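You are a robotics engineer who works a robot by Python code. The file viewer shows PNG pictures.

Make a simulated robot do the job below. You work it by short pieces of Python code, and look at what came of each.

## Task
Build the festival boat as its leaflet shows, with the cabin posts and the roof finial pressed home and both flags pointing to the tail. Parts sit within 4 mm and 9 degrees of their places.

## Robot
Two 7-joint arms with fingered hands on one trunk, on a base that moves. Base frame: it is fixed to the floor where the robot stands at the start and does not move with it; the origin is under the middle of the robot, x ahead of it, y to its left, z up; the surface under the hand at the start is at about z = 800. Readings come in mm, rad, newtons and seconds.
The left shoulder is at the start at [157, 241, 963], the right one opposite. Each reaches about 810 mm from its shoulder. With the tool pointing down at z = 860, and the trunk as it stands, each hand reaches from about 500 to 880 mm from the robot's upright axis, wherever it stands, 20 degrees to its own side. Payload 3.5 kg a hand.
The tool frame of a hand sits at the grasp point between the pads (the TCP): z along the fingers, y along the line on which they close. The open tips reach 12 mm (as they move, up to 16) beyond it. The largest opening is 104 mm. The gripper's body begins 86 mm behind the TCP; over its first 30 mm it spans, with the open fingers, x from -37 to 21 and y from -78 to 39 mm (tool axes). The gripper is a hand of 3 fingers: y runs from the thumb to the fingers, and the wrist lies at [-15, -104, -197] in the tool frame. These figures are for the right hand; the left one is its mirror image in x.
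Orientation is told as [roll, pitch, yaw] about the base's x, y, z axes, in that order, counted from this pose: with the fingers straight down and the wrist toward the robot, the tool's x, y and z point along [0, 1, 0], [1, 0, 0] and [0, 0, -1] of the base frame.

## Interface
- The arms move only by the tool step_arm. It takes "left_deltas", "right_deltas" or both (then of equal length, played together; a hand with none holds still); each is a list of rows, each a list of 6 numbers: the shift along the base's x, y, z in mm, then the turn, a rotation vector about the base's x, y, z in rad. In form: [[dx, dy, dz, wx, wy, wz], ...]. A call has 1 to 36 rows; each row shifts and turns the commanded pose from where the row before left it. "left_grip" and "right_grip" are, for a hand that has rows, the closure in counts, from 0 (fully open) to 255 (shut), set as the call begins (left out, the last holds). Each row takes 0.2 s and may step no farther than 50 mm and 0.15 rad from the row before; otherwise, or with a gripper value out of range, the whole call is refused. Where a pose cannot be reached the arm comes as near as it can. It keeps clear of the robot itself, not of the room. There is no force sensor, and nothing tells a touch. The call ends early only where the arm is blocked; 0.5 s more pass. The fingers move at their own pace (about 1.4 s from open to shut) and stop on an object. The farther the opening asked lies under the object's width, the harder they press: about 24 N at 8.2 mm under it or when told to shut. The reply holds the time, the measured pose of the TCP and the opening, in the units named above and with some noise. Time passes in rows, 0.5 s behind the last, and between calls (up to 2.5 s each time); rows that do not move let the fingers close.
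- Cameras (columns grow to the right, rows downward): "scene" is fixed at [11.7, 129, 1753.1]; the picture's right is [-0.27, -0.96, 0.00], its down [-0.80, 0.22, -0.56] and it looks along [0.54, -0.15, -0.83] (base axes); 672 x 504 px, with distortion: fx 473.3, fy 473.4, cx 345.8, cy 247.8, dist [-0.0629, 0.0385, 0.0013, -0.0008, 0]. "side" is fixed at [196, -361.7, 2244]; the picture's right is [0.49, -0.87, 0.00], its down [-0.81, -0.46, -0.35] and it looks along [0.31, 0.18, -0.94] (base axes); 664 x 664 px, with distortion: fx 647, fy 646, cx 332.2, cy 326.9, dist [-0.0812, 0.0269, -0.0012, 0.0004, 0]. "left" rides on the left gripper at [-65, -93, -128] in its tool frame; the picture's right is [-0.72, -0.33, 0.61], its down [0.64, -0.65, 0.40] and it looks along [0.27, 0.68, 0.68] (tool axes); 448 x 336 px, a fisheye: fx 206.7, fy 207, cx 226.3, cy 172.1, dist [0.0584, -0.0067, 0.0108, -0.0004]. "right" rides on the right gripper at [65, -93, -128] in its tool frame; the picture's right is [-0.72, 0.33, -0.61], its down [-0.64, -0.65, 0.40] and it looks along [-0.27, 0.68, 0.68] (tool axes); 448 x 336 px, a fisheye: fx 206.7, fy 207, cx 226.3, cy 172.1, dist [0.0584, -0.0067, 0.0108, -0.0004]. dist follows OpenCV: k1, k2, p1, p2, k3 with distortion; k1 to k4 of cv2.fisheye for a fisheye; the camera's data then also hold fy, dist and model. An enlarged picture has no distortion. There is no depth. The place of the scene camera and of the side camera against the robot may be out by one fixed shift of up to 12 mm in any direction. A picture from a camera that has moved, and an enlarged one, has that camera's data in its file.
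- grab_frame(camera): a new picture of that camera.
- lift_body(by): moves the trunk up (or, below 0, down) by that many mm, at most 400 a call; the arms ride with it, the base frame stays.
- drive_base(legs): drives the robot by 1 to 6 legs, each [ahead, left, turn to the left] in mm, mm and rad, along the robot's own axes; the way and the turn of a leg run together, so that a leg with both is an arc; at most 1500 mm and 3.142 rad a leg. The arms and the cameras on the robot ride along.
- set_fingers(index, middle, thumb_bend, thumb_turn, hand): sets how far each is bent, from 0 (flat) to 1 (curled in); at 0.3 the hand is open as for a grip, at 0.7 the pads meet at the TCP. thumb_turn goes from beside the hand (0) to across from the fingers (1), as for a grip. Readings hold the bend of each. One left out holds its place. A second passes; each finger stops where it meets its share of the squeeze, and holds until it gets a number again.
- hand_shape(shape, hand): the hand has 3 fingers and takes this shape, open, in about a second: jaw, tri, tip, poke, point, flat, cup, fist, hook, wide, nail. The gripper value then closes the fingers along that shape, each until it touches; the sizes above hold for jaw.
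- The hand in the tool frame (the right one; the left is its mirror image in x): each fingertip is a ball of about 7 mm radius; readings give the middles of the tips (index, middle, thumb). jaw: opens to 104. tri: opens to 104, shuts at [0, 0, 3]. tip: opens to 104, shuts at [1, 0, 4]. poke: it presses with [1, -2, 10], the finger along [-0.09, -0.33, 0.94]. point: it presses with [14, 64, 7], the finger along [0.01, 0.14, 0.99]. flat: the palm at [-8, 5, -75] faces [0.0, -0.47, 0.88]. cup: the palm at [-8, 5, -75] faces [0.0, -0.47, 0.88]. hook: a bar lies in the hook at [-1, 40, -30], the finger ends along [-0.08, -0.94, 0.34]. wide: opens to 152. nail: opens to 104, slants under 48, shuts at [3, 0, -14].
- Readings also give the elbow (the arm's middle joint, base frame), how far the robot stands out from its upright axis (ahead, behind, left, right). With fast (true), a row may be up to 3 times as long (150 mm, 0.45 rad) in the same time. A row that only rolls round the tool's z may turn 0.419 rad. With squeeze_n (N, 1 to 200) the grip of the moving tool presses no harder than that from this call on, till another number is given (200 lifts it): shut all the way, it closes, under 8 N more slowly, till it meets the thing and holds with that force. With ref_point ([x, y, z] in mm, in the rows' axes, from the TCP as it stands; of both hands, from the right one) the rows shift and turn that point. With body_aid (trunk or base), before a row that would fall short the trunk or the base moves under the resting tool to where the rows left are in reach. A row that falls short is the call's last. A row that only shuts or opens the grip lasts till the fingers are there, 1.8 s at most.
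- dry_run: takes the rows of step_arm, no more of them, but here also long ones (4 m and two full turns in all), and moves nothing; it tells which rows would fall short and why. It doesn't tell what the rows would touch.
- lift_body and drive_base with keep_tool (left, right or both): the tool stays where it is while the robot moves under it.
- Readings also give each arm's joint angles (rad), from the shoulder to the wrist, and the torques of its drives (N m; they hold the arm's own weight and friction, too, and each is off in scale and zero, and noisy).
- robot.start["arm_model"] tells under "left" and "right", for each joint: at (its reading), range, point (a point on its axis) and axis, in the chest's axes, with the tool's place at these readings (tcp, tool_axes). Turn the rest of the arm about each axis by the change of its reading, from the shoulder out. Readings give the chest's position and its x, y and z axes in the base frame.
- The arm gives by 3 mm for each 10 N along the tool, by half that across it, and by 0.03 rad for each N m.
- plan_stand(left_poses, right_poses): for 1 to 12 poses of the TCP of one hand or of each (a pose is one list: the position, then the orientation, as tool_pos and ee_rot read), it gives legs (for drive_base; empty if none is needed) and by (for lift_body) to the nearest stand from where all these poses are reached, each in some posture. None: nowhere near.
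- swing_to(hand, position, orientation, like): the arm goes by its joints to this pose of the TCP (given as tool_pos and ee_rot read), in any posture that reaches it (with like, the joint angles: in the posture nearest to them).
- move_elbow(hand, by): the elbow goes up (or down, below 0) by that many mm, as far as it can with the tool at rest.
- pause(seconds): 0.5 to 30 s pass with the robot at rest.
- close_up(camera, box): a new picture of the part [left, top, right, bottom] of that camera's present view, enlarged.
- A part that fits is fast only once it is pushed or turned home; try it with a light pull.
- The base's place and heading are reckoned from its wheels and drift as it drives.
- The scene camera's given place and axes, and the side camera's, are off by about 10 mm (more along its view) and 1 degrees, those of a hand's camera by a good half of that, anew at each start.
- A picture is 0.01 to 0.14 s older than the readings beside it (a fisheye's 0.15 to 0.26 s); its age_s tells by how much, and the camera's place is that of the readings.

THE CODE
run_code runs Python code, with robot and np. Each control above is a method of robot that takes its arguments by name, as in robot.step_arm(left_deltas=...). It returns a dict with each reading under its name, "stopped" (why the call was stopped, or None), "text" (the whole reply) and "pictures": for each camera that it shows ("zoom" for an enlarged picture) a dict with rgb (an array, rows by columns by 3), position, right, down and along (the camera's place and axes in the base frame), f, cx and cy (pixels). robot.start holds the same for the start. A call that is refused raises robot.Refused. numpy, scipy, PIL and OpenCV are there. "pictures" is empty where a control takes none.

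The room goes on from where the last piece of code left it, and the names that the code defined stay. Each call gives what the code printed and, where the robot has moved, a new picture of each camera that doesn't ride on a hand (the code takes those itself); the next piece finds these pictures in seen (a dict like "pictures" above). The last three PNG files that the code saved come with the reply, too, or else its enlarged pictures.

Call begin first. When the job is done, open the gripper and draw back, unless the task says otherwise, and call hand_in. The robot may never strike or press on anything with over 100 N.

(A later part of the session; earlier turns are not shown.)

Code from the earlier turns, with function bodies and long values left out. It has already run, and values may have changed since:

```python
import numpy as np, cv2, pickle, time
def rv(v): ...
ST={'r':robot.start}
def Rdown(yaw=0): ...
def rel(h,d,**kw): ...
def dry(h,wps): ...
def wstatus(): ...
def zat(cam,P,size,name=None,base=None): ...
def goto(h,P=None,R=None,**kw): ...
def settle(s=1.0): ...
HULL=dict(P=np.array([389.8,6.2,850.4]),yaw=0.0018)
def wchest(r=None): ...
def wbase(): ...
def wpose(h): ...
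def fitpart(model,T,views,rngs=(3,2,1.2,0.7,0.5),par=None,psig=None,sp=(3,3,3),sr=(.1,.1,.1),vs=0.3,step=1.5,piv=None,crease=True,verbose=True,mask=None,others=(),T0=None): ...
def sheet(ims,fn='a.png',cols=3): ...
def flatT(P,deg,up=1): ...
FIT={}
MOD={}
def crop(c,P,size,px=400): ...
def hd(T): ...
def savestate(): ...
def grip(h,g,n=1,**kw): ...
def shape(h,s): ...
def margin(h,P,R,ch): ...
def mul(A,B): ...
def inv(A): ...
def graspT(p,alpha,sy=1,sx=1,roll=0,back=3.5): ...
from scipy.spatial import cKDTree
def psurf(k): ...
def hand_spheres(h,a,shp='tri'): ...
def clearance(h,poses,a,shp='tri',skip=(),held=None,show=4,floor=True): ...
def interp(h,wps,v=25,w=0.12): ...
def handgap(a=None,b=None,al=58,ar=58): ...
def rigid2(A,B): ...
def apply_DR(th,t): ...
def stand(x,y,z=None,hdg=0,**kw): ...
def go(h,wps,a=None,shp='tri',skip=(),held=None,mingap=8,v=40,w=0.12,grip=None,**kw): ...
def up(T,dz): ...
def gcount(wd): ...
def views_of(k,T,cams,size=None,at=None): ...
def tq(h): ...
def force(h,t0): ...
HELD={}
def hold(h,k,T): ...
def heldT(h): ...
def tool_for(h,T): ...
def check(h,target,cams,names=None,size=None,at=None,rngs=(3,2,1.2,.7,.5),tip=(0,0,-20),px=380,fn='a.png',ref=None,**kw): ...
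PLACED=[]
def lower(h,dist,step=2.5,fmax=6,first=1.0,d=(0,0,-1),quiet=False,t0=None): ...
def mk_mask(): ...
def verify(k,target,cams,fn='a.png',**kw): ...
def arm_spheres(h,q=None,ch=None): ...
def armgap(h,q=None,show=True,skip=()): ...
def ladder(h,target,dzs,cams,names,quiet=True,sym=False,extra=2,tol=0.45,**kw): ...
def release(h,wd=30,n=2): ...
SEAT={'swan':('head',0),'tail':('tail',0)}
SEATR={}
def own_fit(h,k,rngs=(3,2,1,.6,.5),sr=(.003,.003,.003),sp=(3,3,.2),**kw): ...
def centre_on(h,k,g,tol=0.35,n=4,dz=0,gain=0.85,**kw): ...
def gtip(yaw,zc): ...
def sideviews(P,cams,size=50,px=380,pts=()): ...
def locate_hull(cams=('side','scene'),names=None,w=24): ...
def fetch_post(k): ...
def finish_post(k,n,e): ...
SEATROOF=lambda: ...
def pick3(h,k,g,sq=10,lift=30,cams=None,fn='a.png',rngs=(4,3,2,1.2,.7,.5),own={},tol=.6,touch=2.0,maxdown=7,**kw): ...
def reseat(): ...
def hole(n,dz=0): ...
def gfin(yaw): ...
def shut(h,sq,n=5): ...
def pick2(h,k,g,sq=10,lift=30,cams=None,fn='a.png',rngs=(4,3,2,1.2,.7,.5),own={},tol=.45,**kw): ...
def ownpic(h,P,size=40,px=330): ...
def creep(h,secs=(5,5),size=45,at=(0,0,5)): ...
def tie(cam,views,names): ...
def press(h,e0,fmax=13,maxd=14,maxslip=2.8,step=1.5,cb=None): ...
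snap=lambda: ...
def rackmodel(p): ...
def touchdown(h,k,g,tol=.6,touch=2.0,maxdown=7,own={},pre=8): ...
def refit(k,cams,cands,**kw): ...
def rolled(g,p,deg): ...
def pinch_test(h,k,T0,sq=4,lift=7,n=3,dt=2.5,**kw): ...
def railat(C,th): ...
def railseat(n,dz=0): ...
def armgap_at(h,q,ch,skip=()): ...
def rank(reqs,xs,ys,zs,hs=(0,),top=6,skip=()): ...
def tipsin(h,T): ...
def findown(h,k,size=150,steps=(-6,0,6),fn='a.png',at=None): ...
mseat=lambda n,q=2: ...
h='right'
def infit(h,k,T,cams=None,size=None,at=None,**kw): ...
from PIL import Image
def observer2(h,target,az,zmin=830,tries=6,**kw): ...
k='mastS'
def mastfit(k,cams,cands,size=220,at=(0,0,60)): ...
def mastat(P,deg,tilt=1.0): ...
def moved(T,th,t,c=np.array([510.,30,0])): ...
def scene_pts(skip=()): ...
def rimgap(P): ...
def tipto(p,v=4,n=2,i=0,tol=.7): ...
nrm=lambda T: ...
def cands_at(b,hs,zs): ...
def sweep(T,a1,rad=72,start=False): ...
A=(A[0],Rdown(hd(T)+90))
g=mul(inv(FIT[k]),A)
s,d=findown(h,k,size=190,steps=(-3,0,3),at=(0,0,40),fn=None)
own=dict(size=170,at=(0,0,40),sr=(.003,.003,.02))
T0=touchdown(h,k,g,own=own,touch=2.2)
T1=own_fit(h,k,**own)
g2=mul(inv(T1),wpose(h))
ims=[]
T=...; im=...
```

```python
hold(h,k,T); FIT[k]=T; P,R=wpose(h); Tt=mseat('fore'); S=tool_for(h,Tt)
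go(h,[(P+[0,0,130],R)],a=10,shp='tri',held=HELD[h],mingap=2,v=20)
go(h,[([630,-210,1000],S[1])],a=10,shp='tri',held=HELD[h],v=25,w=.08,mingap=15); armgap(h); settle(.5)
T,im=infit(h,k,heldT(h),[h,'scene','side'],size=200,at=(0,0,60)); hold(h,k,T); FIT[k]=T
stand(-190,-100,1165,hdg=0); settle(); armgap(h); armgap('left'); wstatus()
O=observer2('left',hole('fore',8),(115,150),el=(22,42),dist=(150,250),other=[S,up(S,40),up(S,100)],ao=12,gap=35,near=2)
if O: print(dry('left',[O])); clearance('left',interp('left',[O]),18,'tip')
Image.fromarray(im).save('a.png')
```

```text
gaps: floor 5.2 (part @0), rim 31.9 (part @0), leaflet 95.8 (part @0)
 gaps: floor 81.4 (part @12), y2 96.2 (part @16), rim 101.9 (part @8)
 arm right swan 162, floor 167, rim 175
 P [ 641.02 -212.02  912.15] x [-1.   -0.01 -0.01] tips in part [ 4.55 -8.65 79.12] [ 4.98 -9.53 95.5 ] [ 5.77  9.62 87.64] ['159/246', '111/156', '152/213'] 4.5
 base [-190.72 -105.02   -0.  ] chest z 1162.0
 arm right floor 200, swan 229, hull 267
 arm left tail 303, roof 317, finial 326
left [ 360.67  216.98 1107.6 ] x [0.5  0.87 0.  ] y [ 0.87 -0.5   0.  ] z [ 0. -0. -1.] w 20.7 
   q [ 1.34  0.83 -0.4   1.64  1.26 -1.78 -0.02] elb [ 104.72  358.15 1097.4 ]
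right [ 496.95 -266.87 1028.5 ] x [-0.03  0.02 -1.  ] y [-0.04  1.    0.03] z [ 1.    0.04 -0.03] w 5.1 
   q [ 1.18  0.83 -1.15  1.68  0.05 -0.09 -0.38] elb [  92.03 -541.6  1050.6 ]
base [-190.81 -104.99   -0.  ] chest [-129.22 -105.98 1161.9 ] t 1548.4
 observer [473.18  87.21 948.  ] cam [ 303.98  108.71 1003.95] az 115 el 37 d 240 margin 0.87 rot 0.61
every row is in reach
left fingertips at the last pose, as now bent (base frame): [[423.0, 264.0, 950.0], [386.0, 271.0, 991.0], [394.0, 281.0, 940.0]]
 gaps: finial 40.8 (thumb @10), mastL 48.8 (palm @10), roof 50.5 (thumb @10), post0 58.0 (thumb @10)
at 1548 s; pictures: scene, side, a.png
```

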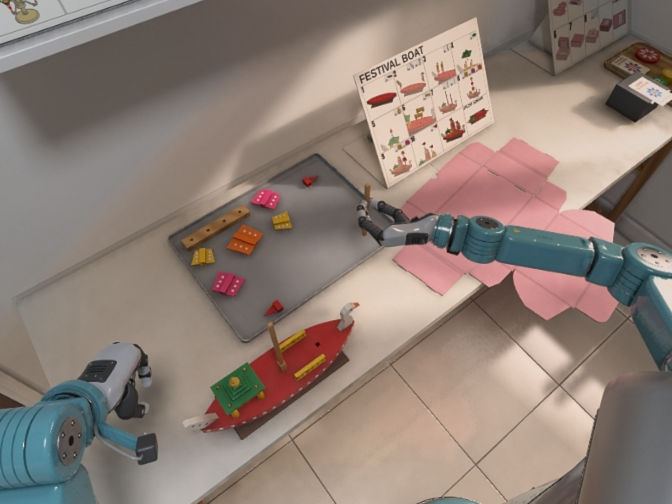

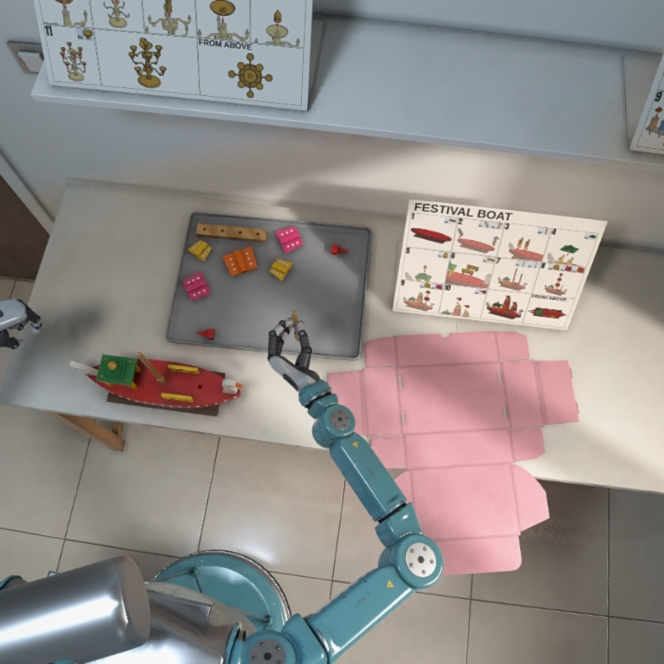

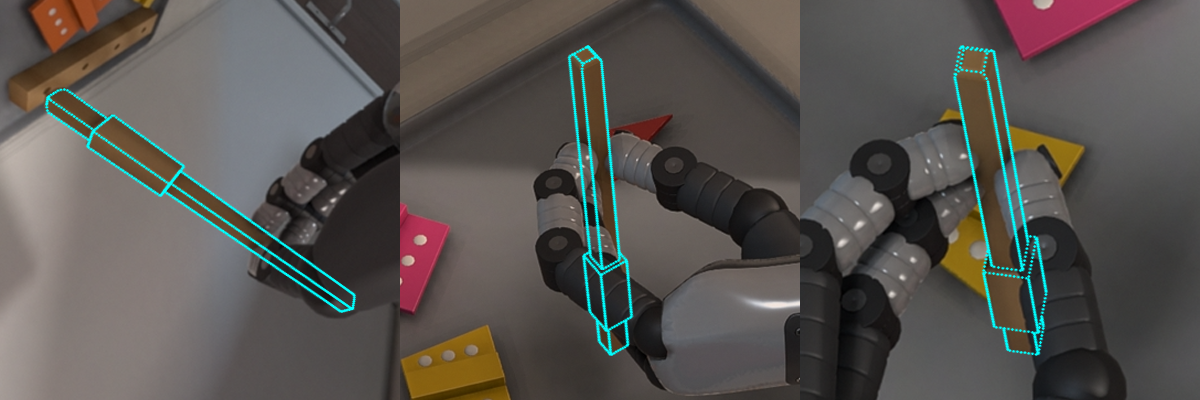

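```python
def part_shifts(cams,names,rngs=(4,2.5,1.5,.8,.5),sp=(4,4,.3)):
    out=[]; mk=mk_mask()
    for n in names:
        vs=views_of(n,FIT[n],cams)
        if not vs: continue
        try: T,info=fitpart(MOD[n],FIT[n],vs,rngs=rngs,sp=sp,sr=(.01,.01,.01),mask=mk,verbose=False,vs=.05,others=[(MOD[o],FIT[o]) for o in PLACED if o!=n])
        except Exception: continue
        q=sum(info['inl'])/max(1,sum(info['nvis'])); print('  ',n,T[0]-FIT[n][0],'%d/%d'%(sum(info['inl']),sum(info['nvis'])))
        if q>.4 and sum(info['inl'])>40: out.append((n,T[0]-FIT[n][0]))
    return out
def reloc_boat(cam,names=('rail1','rail2','swan','roof')):
    o=part_shifts([cam],names)
    if not o: print(' reloc_boat: nothing'); return False
    d=-np.median([s for _,s in o],0); d[2]=0; print(' drift',d); apply_DR(0,d); return True
def hull_by_parts(names=('rail1','rail2','swan','tail','roof'),take=.6):
    o=part_shifts(['side','scene'],names,rngs=(3,1.5,.8,.5))
    if len(o)<2: return
    th,t,e=rigid2(np.array([FIT[n][0] for n,_ in o]),np.array([FIT[n][0]+s for n,s in o])); P=rv([0,0,th])@HULL['P']+t; print(' hull by parts',(P-HULL['P'])[:2],'%.2f deg'%np.degrees(th),'rms %.2f'%e)
    if np.linalg.norm((P-HULL['P'])[:2])>take or abs(th)>.006: HULL['P']=np.array([P[0],P[1],HULL['P'][2]]); HULL['yaw']+=th; reseat(); print('  taken')
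hull_by_parts()
go('left',[([470,150,1090],O[1]),up(O,40),O],shp='tip',mingap=25,v=25); settle(.8); armgap('left'); reloc_boat('left')
T,im=infit(h,k,heldT(h),[h],size=200,at=(0,0,60))
T,im=infit(h,k,heldT(h),[h,'scene','side'],size=200,at=(0,0,60)); hold(h,k,T); FIT[k]=T
S=tool_for(h,Tt); go(h,[([470,-100,1075],S[1]),up(S,120),up(S,55)],a=10,shp='tri',held=HELD[h],v=20,mingap=12); settle(.8); print(handgap(al=18,ar=10)); armgap(h)
NM=['fore']; cams=['left','right','scene','side']; FIT[k]=heldT(h); kw=dict(size=200,at=(0,0,55))
check(h,Tt,cams,NM,tip=(0,0,-20),**kw)
```

```text
rail1 [ 0.14 -0.3   0.1 ] 261/537
   rail2 [ 0.29 -0.36  0.14] 398/581
   swan [ 0.14 -0.05  0.02] 245/329
   tail [ 0.21 -0.06 -0.05] 240/283
   roof [0.38 0.34 0.39] 751/1190
 hull by parts [ 0.23 -0.09] -0.02 deg rms 0.26
 gaps: finial 40.9 (thumb @13), mastL 48.8 (palm @13), roof 50.8 (thumb @13)
 arm left finial 119, mastL 121, roof 133
   rail1 [-3.2  -0.81  0.01] 79/239
   rail2 [-2.74 -1.66 -0.04] 168/287
   swan [-1.95 -0.7   0.11] 144/176
   roof [-3.94 -0.59  0.43] 322/473
 drift [2.74 0.7  0.  ]
 P [ 511.05 -265.1   939.59] x [-1.    0.09 -0.02] tips in part [ 7.68 -6.36 81.01] [ 7.47 -5.95 96.81] [ 6.63 11.24 89.19] ['198/251'] 5.0
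 P [ 506.28 -268.06  941.42] x [-1.    0.05 -0.01] tips in part [ 3.26 -9.69 79.13] [ 3.16 -9.23 94.93] [ 3.06  7.96 87.26] ['145/251', '130/176', '172/221'] 5.0
 gaps: rail2 30.5 (part @15), rail1 30.9 (part @15), hull 34.9 (part @15)
(np.float64(103.3), 'cam', 'middle')
 arm right swan 170, rail2 206, hull 206
 tie left ['fore'] [ 0.23  0.33 -0.25]
 tie right ['fore'] [-0.32  0.5   0.08]
 fit inl ['le 246/300', 'ri 141/243', 'sc 152/222', 'si 85/153'] sd [0.09 0.09 0.15] [0.04 0.03 0.37] shift [0.07 0.05 0.04 0.05]
 in hand shifted [-1.06 -1.97 -0.87] [-1.83  1.34  3.84] 
 TIP-target [-1.43 -0.42 57.05] ang [-1.7   1.43  3.83]
at 1558 s; pictures: scene, side, a.png
```

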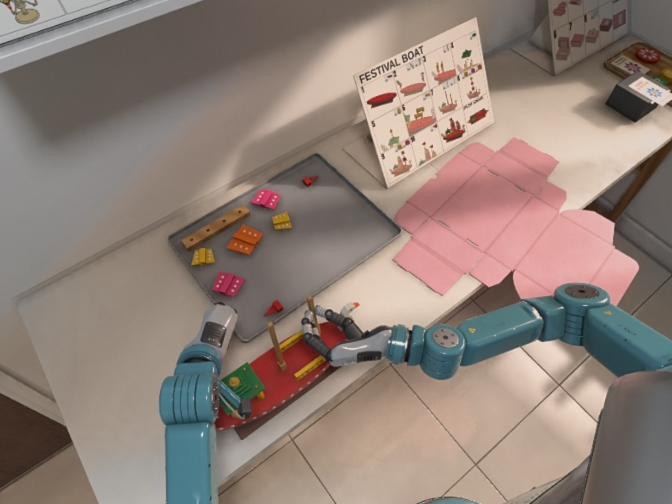

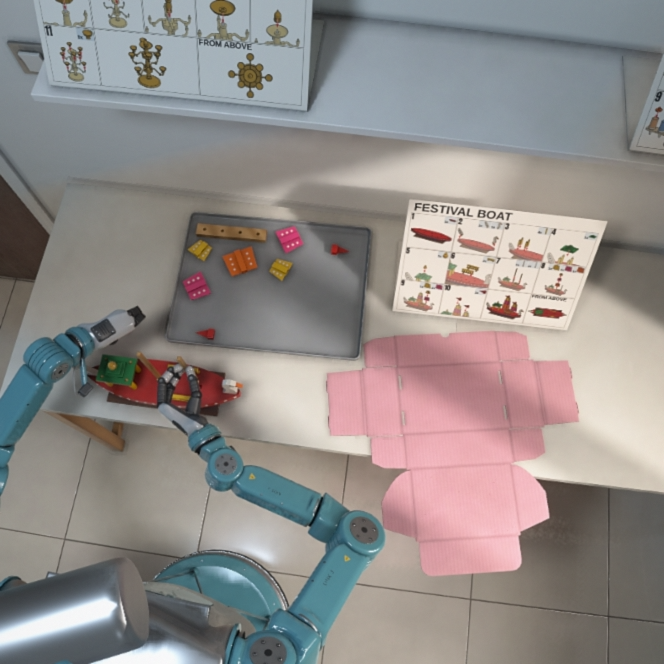

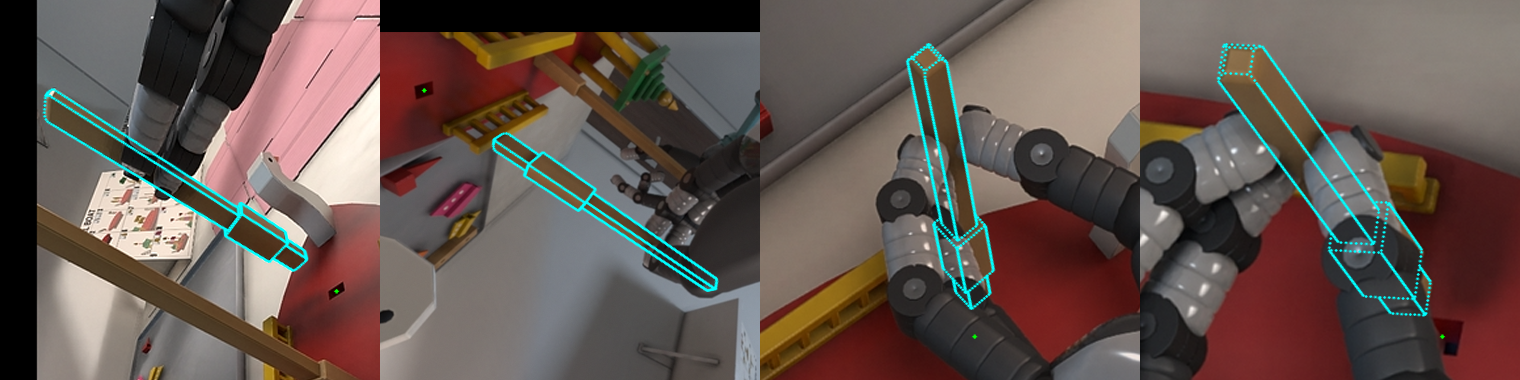

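```python
e,ang=ladder(h,Tt,[42,31,24.5,21.7],cams,NM,tip=(0,0,-20),extra=3,**kw)
ims=[]
for c in cams:
    z=zat(c,hole('fore',8),50)
    if z is not None: ims.append(crop(z,hole('fore',8),45,380))
sheet(ims,'b.png',cols=4)
```

```text
dz 42.0 tip [ 1.79  0.5  40.9 ] ang [ 1.18 -0.12  0.61]
 dz 31.0 tip [-3.62 -1.23 32.25] ang [-1.21  0.9  -0.43]
 dz 24.5 tip [-0.02 -0.84 24.02] ang [-0.27  0.27  0.31]
 dz 21.7 tip [ 0.53 -0.16 22.36] ang [-0.19 -0.44  0.16]
 dz 21.7 tip [ 0.57 -0.43 22.28] ang [ 0.08 -0.03 -0.17]
 dz 21.7 tip [ 0.49 -0.35 21.15] ang [ 0.1  -0.02 -0.12]
 tie: no holes
 tie: no holes
 fit inl ['le 221/290', 'ri 139/240', 'sc 142/209', 'si 97/143'] sd [0.14 0.11 0.28] [0.05 0.04 0.44] shift [0.71 0.71 0.04 0.01]
 in hand shifted [-0.42 -0.24  0.45] [ 0.01 -0.01 -0.22] 
 TIP-target [ 0.8  -0.28 21.03] ang [ 0.09 -0.02  0.15]
 arm right swan 162, hull 181, rail2 183
at 1569 s; pictures: scene, side, a.png, b.png
```

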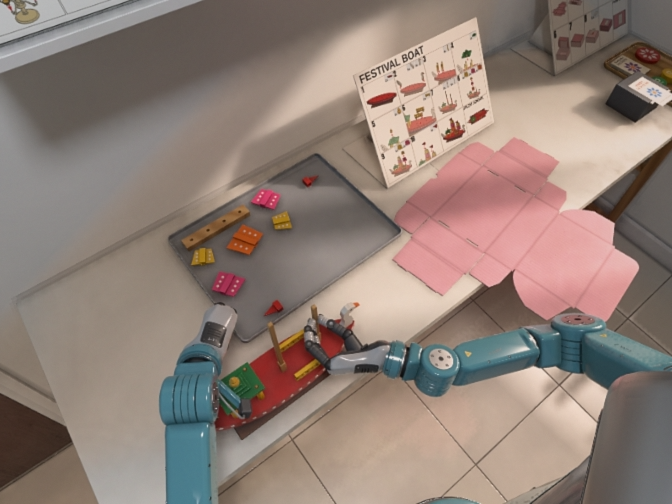

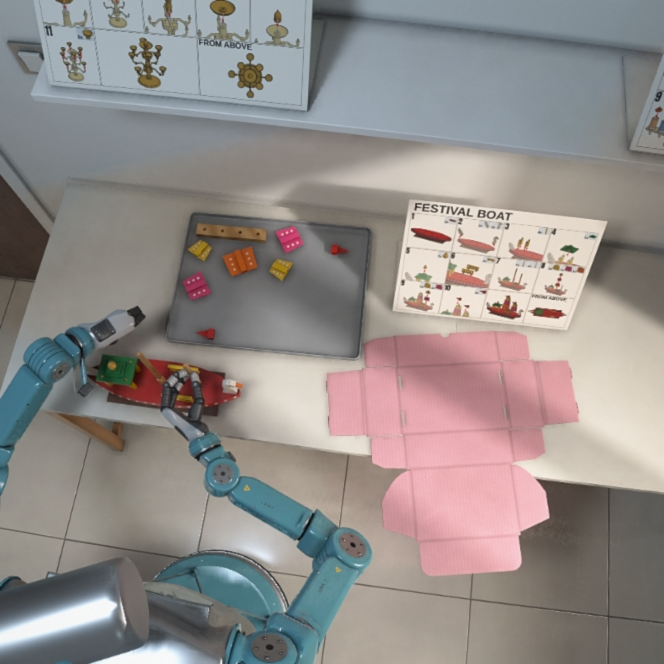

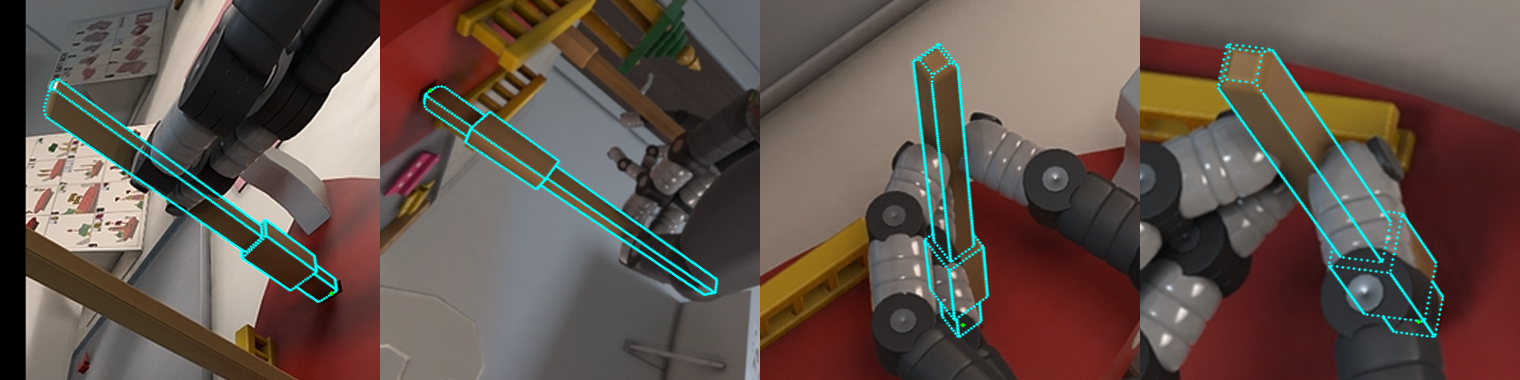

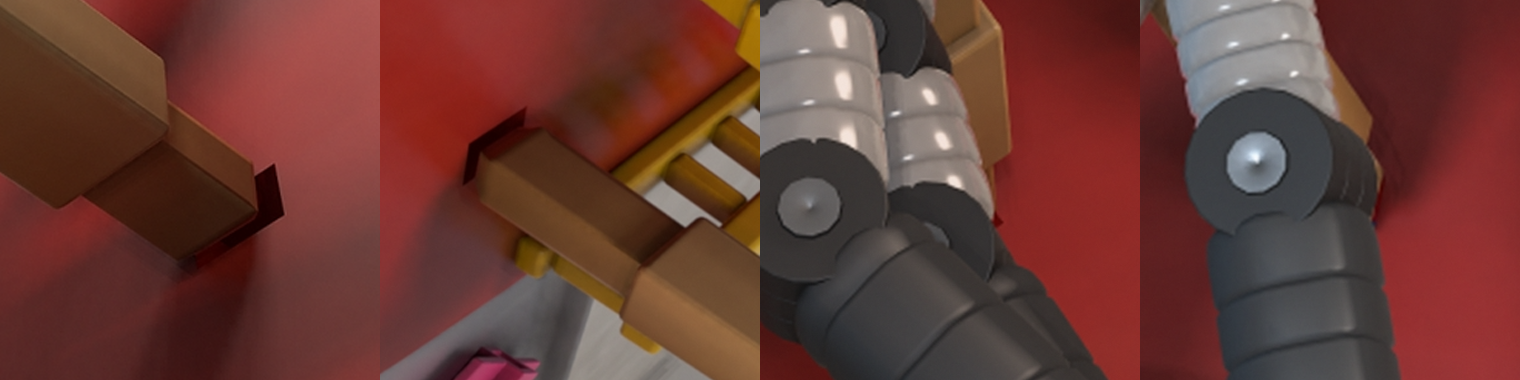

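```python
rel(h,[-.8,.2,0]); settle(.6); e,ang=check(h,Tt,cams,NM,tip=(0,0,-20),fn=None,**kw)
ok,d=lower(h,9,step=1,fmax=3)
e,ang=check(h,Tt,cams,NM,tip=(0,0,-20),**kw)
```

```text
tie: no holes
 tie: no holes
 fit inl ['le 230/293', 'ri 145/240', 'sc 140/200', 'si 85/142'] sd [0.14 0.11 0.28] [0.05 0.04 0.45] shift [0.62 0.77 0.08 0.04]
 in hand shifted [ 0.11  0.23 -0.53] [-0.06  0.04 -0.11] 
 TIP-target [ 0.01  0.27 22.26] ang [ 0.07 -0.04  0.08]
 lower 2.0:[1.5, 1.1, -0.1] 3.0:[-0.3, -0.5, 0.2] 4.0:[-0.5, -0.7, 0.2] 5.0:[-0.0, -0.5, -0.1] 6.0:[0.3, -0.1, -0.3] 7.0:[0.1, -0.3, 0.0] 8.0:[-0.5, -0.9, 0.1] 9.0:[-0.5, -0.8, 0.1]
 moved [ -0.76   0.75 -10.9 ] cmd 9.0 F [ 0.66  0.24 -0.09]
 tie: no holes
 tie: no holes
 fit inl ['le 202/273', 'ri 125/217', 'sc 144/197', 'si 82/136'] sd [0.14 0.12 0.27] [0.05 0.04 0.46] shift [0.65 0.65 0.04 0.02]
 in hand shifted [ 0.76 -0.75  0.36] [-0.24 -0.15  0.67] 
 TIP-target [-0.09  0.06 11.71] ang [-0.25 -0.1   0.76]
at 1575 s; pictures: scene, side, a.png
```

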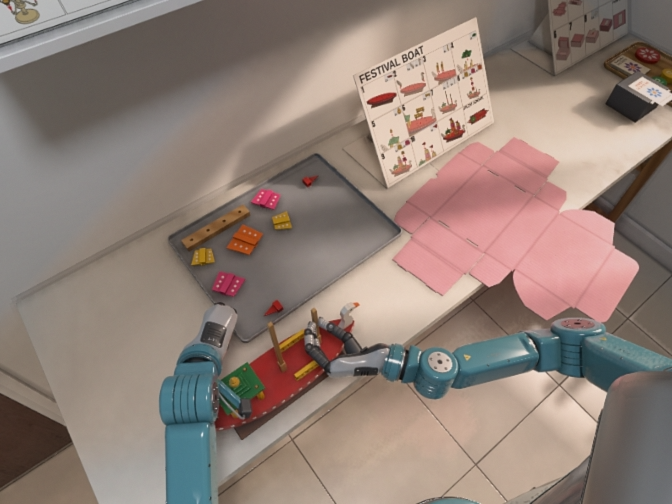

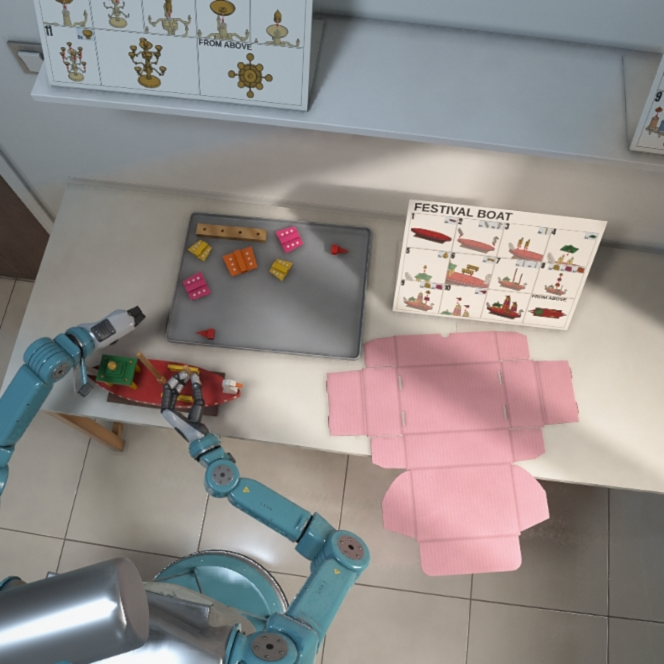

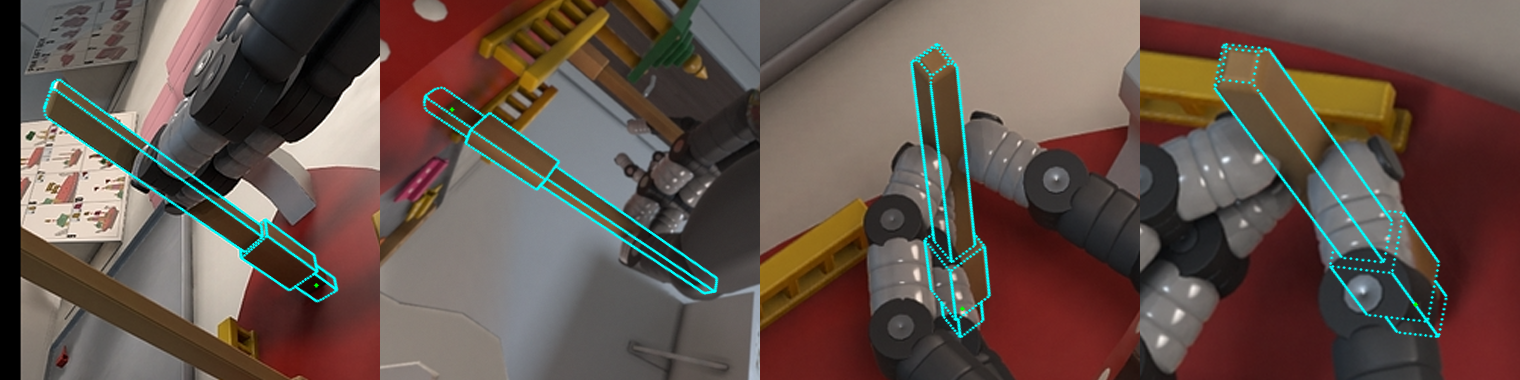

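```python
ok,d=lower(h,13,step=1,fmax=3,t0=ST['t0'])
e,ang=check(h,Tt,cams,None,tip=(0,0,-20),fn=None,**kw)
assert abs(e[2])<1.5
rel(h,[0,0,.4]); release(h,24,n=3); settle(.6); P,R=wpose(h)
go(h,[(P+[-60,0,10],R)],shp='tri',skip=(k,),mingap=10,v=12); settle(.7)
PLACED.append(k); SEAT[k]=('fore',0); SEATR[k]=rv([0,0,np.pi]); reseat(); savestate()
verify(k,Tt,cams,**kw); hull_by_parts()
sheet(sideviews(hole('fore',8),['left','right'],size=45,px=400),'b.png')
```

```text
lower 1.0:[0.3, -0.3, 0.2] 2.0:[1.0, 0.5, -0.3] 3.0:[0.8, 0.1, -0.3] 4.0:[0.1, -0.6, 0.1] 5.0:[0.7, -0.1, 0.1] 6.0:[1.5, 0.7, 0.0] 7.0:[0.4, -0.5, -0.0] 8.0:[0.4, -0.5, 0.1] 9.0:[0.8, -0.2, 0.0] 10.0:[0.5, -0.5, 0.1] 11.0:[1.7, 0.4, 0.5] 12.0:[-0.1, -0.8, 1.7] 13.0:[0.5, -0.8, 3.2]
 moved [ -0.45   1.25 -11.69] cmd 13 F [ 1.01 -0.37  3.12]
 fit inl ['le 189/248', 'ri 121/195', 'sc 141/220', 'si 95/140'] sd [0.14 0.12 0.28] [0.05 0.04 0.45] shift [0.67 0.28 0.04 0.04]
 in hand shifted [ 0.06 -1.41  0.81] [-0.74 -0.19 -0.21] 
 TIP-target [-0.1  -0.11  0.85] ang [-0.86 -0.46  0.53]
 gaps: swan 35.1 (thumb @0), mastL 38.6 (middle @0), rail2 47.9 (index @0)
 fit inl ['le 261/338', 'ri 173/302', 'sc 243/348', 'si 219/347'] sd [0.18 0.17 0.22] [0.03 0.03 0.36] shift [0.12 0.12 0.09 0.08]
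 mastS moved [-0.13  0.07  0.91] turn [-0.1  -0.04  0.58]
   rail1 [ 0.13 -0.35  0.11] 236/482
   rail2 [ 0.3  -0.41  0.17] 334/526
   swan [ 0.14 -0.05 -0.04] 249/329
   tail [-0.14 -1.99 -0.01] 59/133
   roof [0.24 0.09 0.84] 654/1135
 hull by parts [ 0.14 -0.54] 0.05 deg rms 0.76
at 1586 s; pictures: scene, side, a.png, b.png
```

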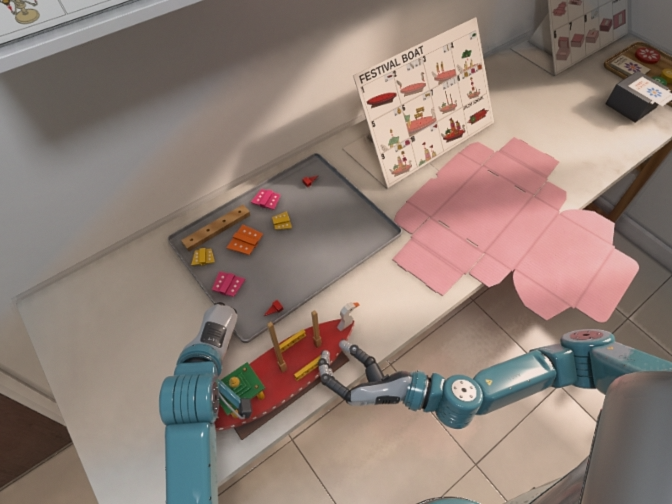

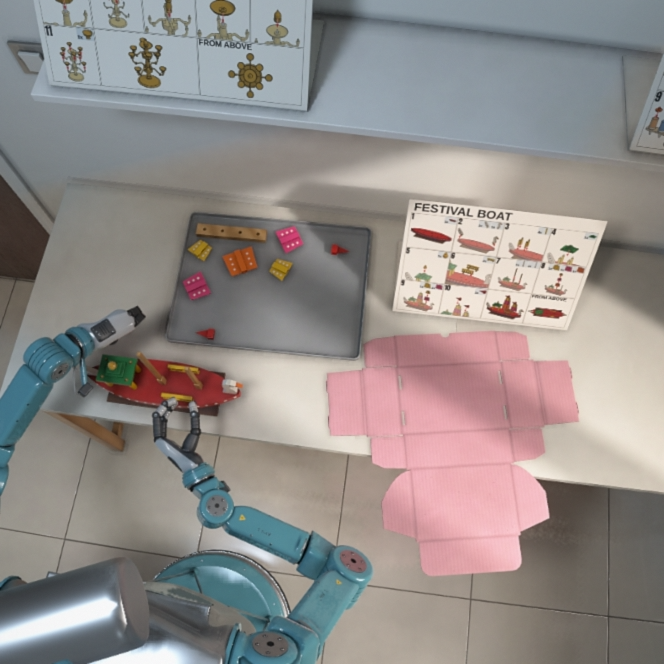

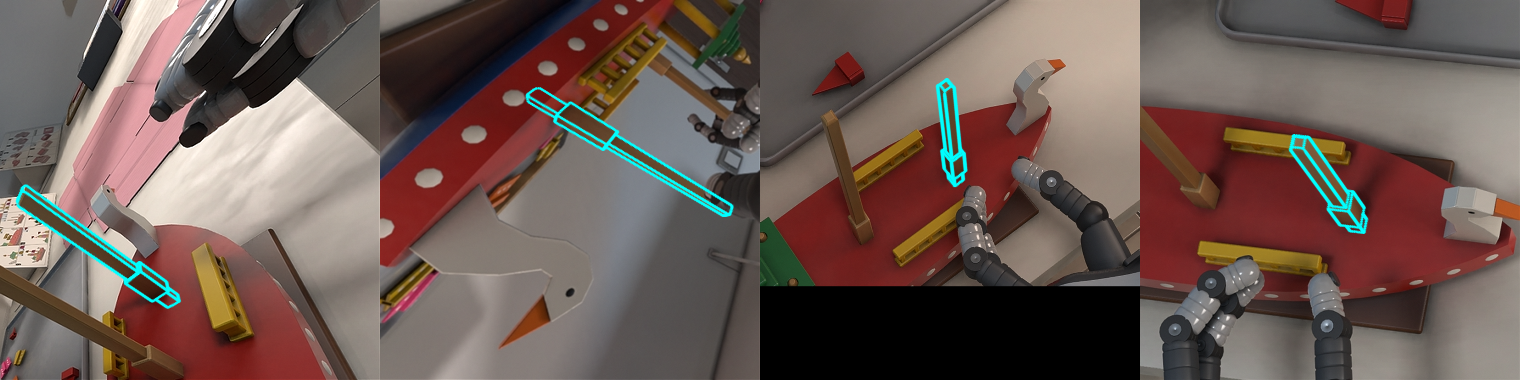

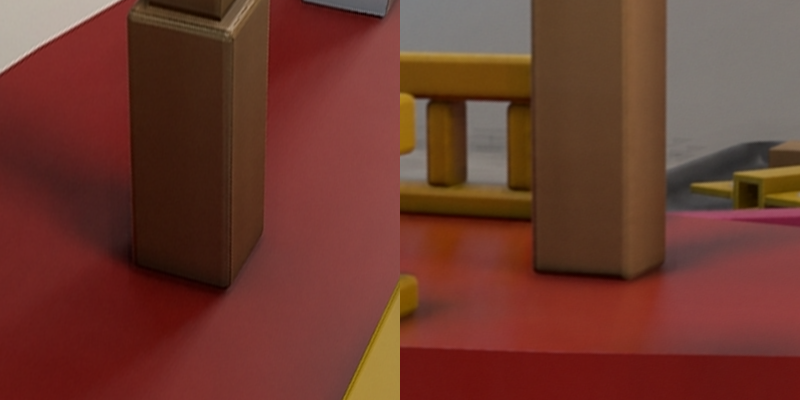

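```python
P,R=wpose('left'); go('left',[up((P,R),50),([470,150,1100],R),([400,260,1130],Rdown(-30))],shp='tip',mingap=25)
P,R=wpose(h); R1=rv([0,.35,0])@R
go(h,[(P+[5,-50,70],R1),([420,-220,1080],R1)],shp='tri',mingap=15,v=25); go(h,[([500,-330,1080],Rdown(10))],shp='tri',mingap=15,w=.1); settle(.7); armgap(h)
SAIL={'orange':(60,38,33),'pink1':(50,33,27),'pink2':(50,33,27),'y1':(40,27,19),'y2':(40,27,19)}
hw=lambda k,z:SAIL[k][1]+(SAIL[k][2]-SAIL[k][1])*z/SAIL[k][0]
for k in SAIL:
    zc=SAIL[k][0]*.55; print('==',k,FIT[k][0],'%.1f'%hd(FIT[k]))
    for sy in (-1,1):
        g=graspT([.3,0,zc],0,sy); A=mul(FIT[k],g); yaw=np.degrees(np.arctan2(A[1][1,1],A[1][0,1]))
        for hh in ('right','left'):
            if abs(yaw)>125: continue
            print(' ',hh,'sy',sy,'yaw %.0f'%yaw,'natural' if (hh=='right')==(sy==-1) else 'inverse',end=''); clearance(hh,[A],hw(k,zc)+13,'tri',skip=(k,),floor=False)
            rank([(hh,*A),(hh,*up(A,100))],(-60,0,50),range(-200,351,110),(1110,1170),hs=(0,-.5) if hh=='left' else (0,.4),top=2)
```

```text
gaps: finial 47.1 (thumb @0), mastL 51.5 (palm @0), roof 57.1 (thumb @0)
 gaps: mastS 48.6 (middle @2), rail2 65.5 (index @0), mastL 73.2 (index @0)
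 gaps: floor 239.3 (cam @0)
 arm right shelf 243, swan 357, floor 358
== orange [746.34 -63.05 811.62] -149.1
  right sy -1 yaw -59 natural gaps: y2 23.7 (middle @0), rack 26.7 (index @0), pink1 39.8 (thumb @0), y1 43.1 (thumb @0)
  stand (50, 20, 1110, 0.4) margin 0.27 armgap 116 mastS
  stand (50, -90, 1170, 0.4) margin 0.26 armgap 129 swan
  left sy -1 yaw -59 inverse gaps: y2 23.4 (index @0), rack 26.8 (middle @0), pink1 39.8 (thumb @0), y1 43.1 (thumb @0)
  stand (50, 130, 1170, -0.5) margin 0.5 armgap 113 tail
  stand (50, 130, 1110, -0.5) margin 0.82 armgap 93 tail
  right sy 1 yaw 121 inverse gaps: y2 31.9 (thumb @0), y1 35.2 (middle @0), rack 36.0 (thumb @0), pink1 36.0 (index @0)
  stand (50, 20, 1110, 0.4) margin 0.35 armgap 69 wall
  stand (50, -90, 1110, 0.4) margin 0.31 armgap 69 wall
  left sy 1 yaw 121 natural gaps: y2 31.9 (thumb @0), y1 34.7 (index @0), rack 36.0 (thumb @0), pink1 36.0 (middle @0)
  stand (50, -200, 1170, -0.5) margin 0.21 armgap 77 mastS
  stand (0, -200, 1110, -0.5) margin 0.02 armgap 31 mastS
== pink1 [652.03  -6.42 811.4 ] 126.1
  right sy 1 yaw 36 inverse gaps: rim 2.1 (index @0), y1 28.6 (middle @0), flag1 61.8 (thumb @0), orange 74.2 (middle @0)
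  stand (50, 350, 1110, 0.4) margin 0.53 armgap 78 mastL
  stand (50, 240, 1170, 0.4) margin 0.53 armgap 77 mastS
  left sy 1 yaw 36 natural gaps: rim 2.7 (middle @0), y1 28.4 (index @0), flag1 61.8 (thumb @0), orange 74.0 (index @0)
  stand (50, 130, 1170, -0.5) margin 0.39 armgap 105 mastL
  stand (0, 130, 1110, -0.5) margin 0.31 armgap 99 mastL
== pink2 [ 788.86 -164.9   811.53] -56.1
  right sy -1 yaw 34 natural gaps: rim -5.3 (middle @0), y2 23.3 (thumb @0), rack 26.3 (index @0), wall 29.2 (middle @0)
  stand (50, 20, 1170, 0.4) margin 0.61 armgap 128 wall
  stand (50, 20, 1110, 0.4) margin 0.87 armgap 117 swan
  left sy -1 yaw 34 inverse gaps: rim -5.9 (index @0), y2 23.3 (thumb @0), rack 26.3 (middle @0), wall 34.2 (index @0)
  stand (50, -200, 1170, -0.5) margin 0.4 armgap 10 mastL
  stand (0, -200, 1110, -0.5) margin 0.39 armgap -1 mastS
== y1 [719.33  35.11 811.24] -27.2
  right sy -1 yaw 63 natural gaps: rim -6.2 (index @0), rack 6.8 (middle @0), orange 15.0 (thumb @0), pink1 40.4 (thumb @0)
  stand (50, 20, 1170, 0.4) margin 0.76 armgap 102 swan
  stand (50, 20, 1110, 0.4) margin 0.81 armgap 87 swan
  left sy -1 yaw 63 inverse gaps: rim -5.0 (middle @0), rack 6.6 (index @0), orange 15.0 (thumb @0), pink1 40.4 (thumb @0)
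  stand (50, 20, 1110, -0.5) margin 0.24 armgap 108 mastL
  stand (50, 20, 1170, -0.5) margin 0.23 armgap 102 finial
  right sy 1 yaw -117 inverse gaps: rim -0.3 (thumb @0), orange 7.0 (index @0), rack 15.8 (thumb @0), pink1 31.6 (middle @0)
  stand (50, 350, 1110, 0.4) margin 0.41 armgap 81 wall
  stand (50, 240, 1110, 0.4) margin 0.22 armgap 45 mastL
  left sy 1 yaw -117 natural gaps: rim -0.3 (thumb @0), orange 8.7 (middle @0), rack 15.8 (thumb @0), pink1 31.4 (index @0)
  stand (50, 20, 1110, -0.5) margin 0.42 armgap 54 wall
  stand (50, -90, 1110, -0.5) margin 0.36 armgap 44 mastL
== y2 [ 711.79 -196.88  811.46] 71.1
  right sy 1 yaw -19 inverse gaps: pink2 -2.0 (index @0), orange 42.8 (thumb @0), rack 48.9 (index @0), rim 77.2 (index @0)
  stand (50, 240, 1170, 0.4) margin 0.94 armgap 104 mastL
  stand (50, 240, 1110, 0.4) margin 0.79 armgap 71 mastL
  left sy 1 yaw -19 natural gaps: pink2 -1.2 (middle @0), orange 42.8 (thumb @0), rack 49.0 (middle @0), rim 74.5 (middle @0)
  stand (50, 20, 1170, -0.5) margin 0.69 armgap 68 mastL
  stand (50, 20, 1110, -0.5) margin 0.6 armgap 54 finial
at 1597 s; pictures: scene, side
```

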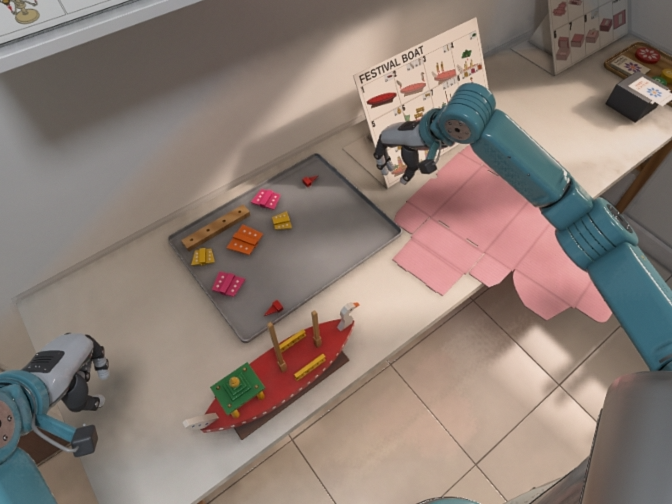

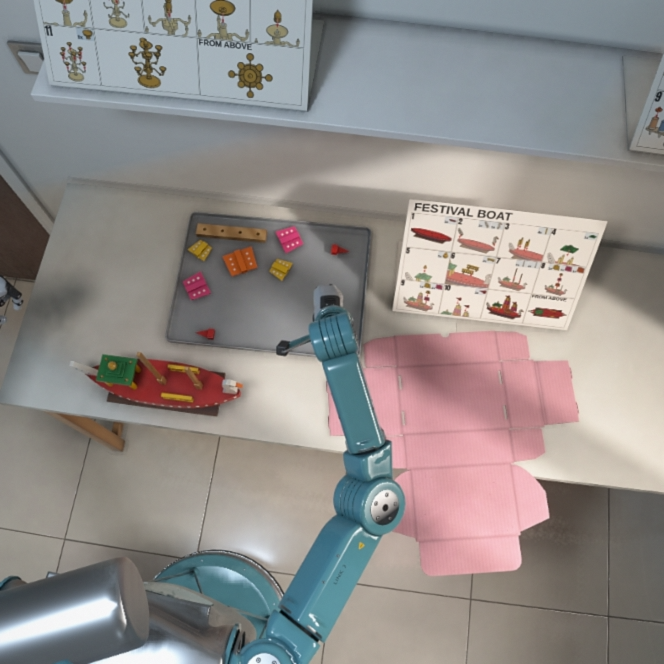

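```python
def drive_gap(x,y,z,hdg=0):
    b=wbase(); z0=wchest()[0][2]; pts=scene_pts(tuple(v[0] for v in HELD.values())); names=list(pts); lab=np.concatenate([[i]*len(pts[n]) for i,n in enumerate(names)]); tr=cKDTree(np.vstack([pts[n] for n in names])); out=[]
    for hh in ('left','right'):
        C,Rr=arm_spheres(hh); P,R=wpose(hh); C2,R2,_=hand_spheres(hh,ST['r'][hh+'_gripper_width']/2+7,'tri'); X=np.vstack([C,C2@R.T+P]); rr_=np.concatenate([Rr,R2])
        if hh in HELD: T=heldT(hh); V=psurf(HELD[hh][0])[::5]@T[1].T+T[0]; X=np.vstack([X,V]); rr_=np.concatenate([rr_,np.zeros(len(V))])
        best=(999,'')
        for s,dz in [(s,0) for s in np.linspace(0,1,15)]+[(1,(z-z0)*u) for u in (.5,1)]:
            Y=(X-[b[0],b[1],0])@rv([0,0,s*(np.radians(hdg)-b[2])]).T+[b[0]+s*(x-b[0]),b[1]+s*(y-b[1]),dz]; d,i=tr.query(Y); j=(d-rr_).argmin(); best=min(best,((d-rr_)[j],names[lab[i[j]]]),(np.where(Y[:,0]+rr_>290,Y[:,2]-rr_-804,999).min(),'floor'))
        out.append(best)
    print(' drive gaps',[(round(a),n) for a,n in out]); return min(a for a,_ in out)
def drive(x,y,z,hdg=0,mingap=45):
    if drive_gap(x,y,z,hdg)<mingap: raise RuntimeError('drive too close')
    stand(x,y,z,hdg=hdg); settle(.8)
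def gsleeve(k,s,zc=None):
    "pinch along the sleeve; tool y = s * part z"
    H=SAIL[k][0] if k in SAIL else 23; z=np.array([-1.,0,0]); y=np.array([0,0,float(s)]); R=np.column_stack([np.cross(y,z),y,z]); return np.array([.6,0,H/2])-3.5*z,R
def sailat(k,C,deg): H=SAIL[k][0]; return flatT([C[0]-H/2*np.cos(np.radians(deg)),C[1]-H/2*np.sin(np.radians(deg)),811.45],deg)
plan={'orange':(-1,(610,-320),-95),'pink2':(1,(610,-215),-60),'y2':(1,(600,-120),-45)}
reqs=[]
for k,(s,C,deg) in plan.items():
    g=gsleeve(k,s); A=mul(FIT[k],g); B=mul(sailat(k,C,deg),g); reqs+=[('right',*A),('right',*B)]; print(k,end=''); clearance('right',[A],SAIL[k][0]/2+12,'tip',skip=(k,),floor=False)
    rank([('right',*A),('right',*B)],(0,50),range(-100,151,50),(1070,1110,1150),top=3)
rank(reqs,(0,50),range(-100,151,50),(1070,1110,1150),hs=(0,.25),top=5);
```

```text
orange gaps: rack 14.3 (index @0), y1 47.8 (index @0), y2 49.6 (thumb @0), rim 70.6 (index @0)
  stand (50, 100, 1070, 0) margin 0.51 armgap 78 leaflet
  stand (50, 50, 1110, 0) margin 0.64 armgap 78 leaflet
  stand (50, 50, 1070, 0) margin 0.62 armgap 78 leaflet
pink2 gaps: rack 15.3 (thumb @0), rim 15.4 (index @0), y2 32.6 (thumb @0), orange 48.6 (thumb @0)
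  stand (50, 50, 1070, 0) margin 0.19 armgap 57 swan
  stand (50, 100, 1070, 0) margin 0.19 armgap 45 swan
  stand (50, 150, 1070, 0) margin 0.25 armgap 22 mastS
y2 gaps: orange 17.3 (index @0), pink2 40.9 (middle @0), rack 50.2 (index @0), flag2 100.4 (thumb @0)
  stand (50, 0, 1070, 0) margin 0.45 armgap 83 mastS
  stand (50, -50, 1070, 0) margin 0.44 armgap 84 mastS
  stand (50, 0, 1110, 0) margin 0.43 armgap 82 mastS
  stand (50, -50, 1110, 0.25) margin 0.34 armgap 78 leaflet
  stand (50, -100, 1070, 0.25) margin 0.28 armgap 78 leaflet
  stand (50, 0, 1110, 0.25) margin 0.27 armgap 78 leaflet
  stand (50, -100, 1110, 0.25) margin 0.27 armgap 78 leaflet
  stand (50, 50, 1070, 0.25) margin 0.22 armgap 77 swan
at 1597 s; pictures: none, as the robot has not moved
```

```python
h='right'; k='orange'
go(h,[([430,-380,1010],Rdown(20))],shp='tri'); shape(h,'tip'); grip(h,gcount(72),n=4,squeeze_n=10)
drive(48,20,1110); armgap('left'); armgap('right')
g=gsleeve(k,-1); A=mul(FIT[k],g); go(h,[up(A,130),up(A,40)],shp='tip',mingap=15); settle(.8); armgap(h)
s,d=findown(h,k,size=150,steps=(-4,0,4))
```

```text
gaps: floor 199.0 (index @5)
 drive gaps [(151, 'shelf'), (120, 'shelf')]
 base [51.52 16.25 -0.  ] chest z 1112.0
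 arm left tail 197, floor 198, shelf 203
 arm right floor 144, shelf 172, rim 193
 gaps: orange 28.9 (index @12), rack 34.6 (index @12), floor 40.4 (index @12)
 arm right swan 93, floor 116, hull 130
 found 0.70 drift [-4.64 -3.89  0.24] -0.56 deg
at 1608 s; pictures: scene, side, a.png
```

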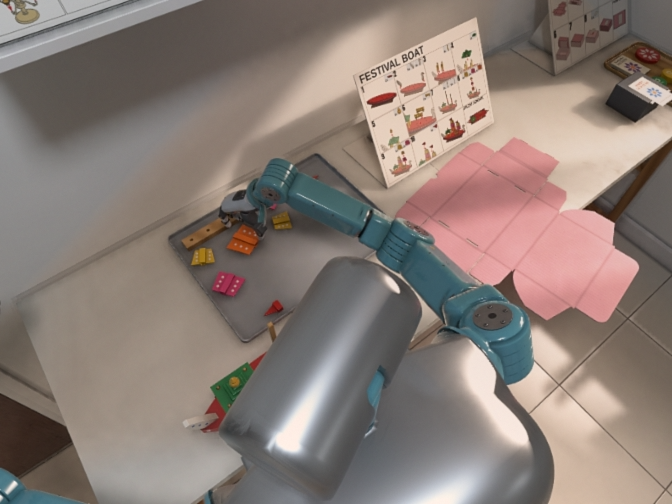

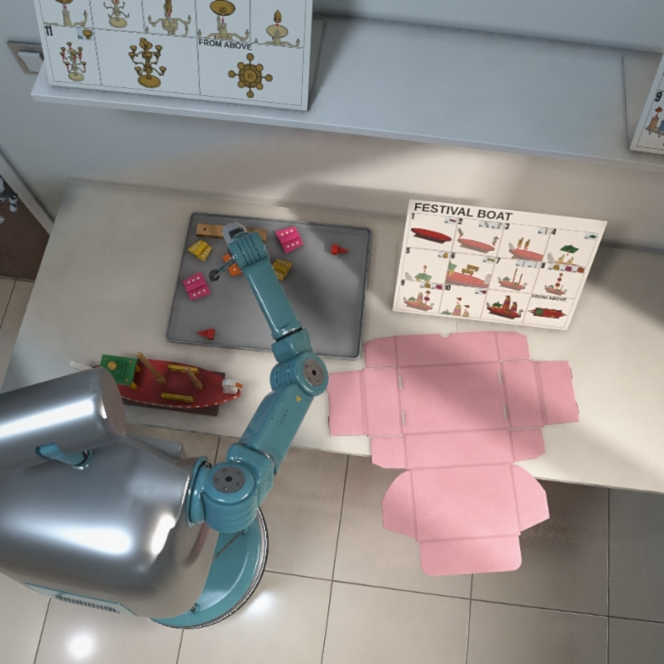

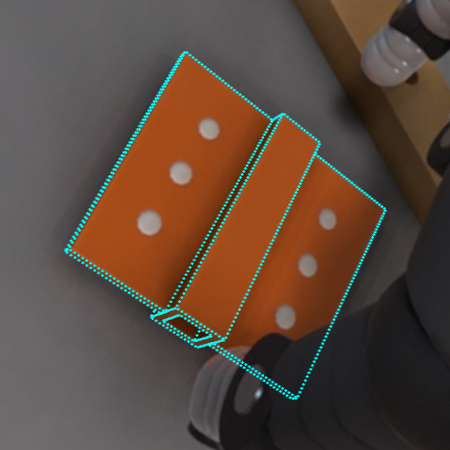

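```python
apply_DR(0,d)
def sleeve_pick(h,k,g,sq=4):
    gg=(g[0]+[1.0,0,0],g[1]); A=mul(FIT[k],gg); goto(h,*up(A,14),v=8); settle(.6); centre_on(h,k,gg,tol=.9,n=1,gain=.75,dz=12); t0=tq(h)
    rel(h,[0,0,-8],v=3); settle(.6); centre_on(h,k,gg,tol=.8,n=3,gain=.75,dz=0); T0=own_fit(h,k); print(' F',force(h,t0),tipsin(h,T0)[::2]); ST['t0']=t0
    T=pinch_test(h,k,T0,sq=sq,lift=8,n=2,dt=2); hold(h,k,T); FIT[k]=T; return T
def lay(h,k,Tt,lift=22,open_=None,a=40,shp='tip',via=()):
    A=tool_for(h,Tt); P,R=wpose(h)
    go(h,[(P+[0,0,lift],R),*via,up(A,lift+8)],a=a,shp=shp,held=HELD[h],mingap=1.5,v=20,w=.08); goto(h,*up(A,5),v=6); settle(.6); armgap(h)
    ok,d=lower(h,7,step=1,fmax=2.0); T,im=infit(h,k,heldT(h)); FIT[k]=T; rel(h,[0,0,.8]); release(h,open_,n=5); settle(.8); rel(h,[0,0,35],v=10); settle(.6); return im
T=sleeve_pick(h,k,g)
```

```text
centre [ 1.82  1.62 -1.18] tool axes [0.46 2.39 1.19]
  centre [ 0.8  -0.39 -1.52] tool axes [-0.74  0.48  1.52]
  centre [ 1.13 -1.48 -3.19] tool axes [-1.85  0.21  3.19]
  centre [-0.59 -0.28 -1.32] tool axes [ 0.07 -0.66  1.31]
  centre [ 0.38  0.37 -1.62] tool axes [0.12 0.51 1.62]
  centre [ 0.32  0.47 -0.21] tool axes [0.24 0.51 0.22]
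 F [-0.15 -0.46  0.25] [array([  1.77,   0.57, -13.09]), array([ 1.7 ,  0.31, 74.51])]
 closed [[-0.2, 33.5, 4.3], [-8.8, -3.1, -54.1], [-0.1, -35.2, 2.9]] 54.8 [-0.15 -0.25 -0.06]
 part moved [-0.55 -0.46  0.13]
 lifted [[-0.2, 33.5, 4.3], [-8.8, -3.1, -54.1], [-0.1, -35.2, 2.9]]
 P [745.81 -63.3  819.81] x [-0.02  0.01  1.  ] tips in part [-0.11 -0.56 -3.64] [ 2.19 -0.12 65.03] ['219/287'] 54.8
 P [746.17 -63.92 819.8 ] x [-0.02  0.02  1.  ] tips in part [ 0.45 -0.75 -4.34] [ 2.55 -0.36 64.38] ['212/286'] 54.3
at 1622 s; pictures: scene, side, a.png
```

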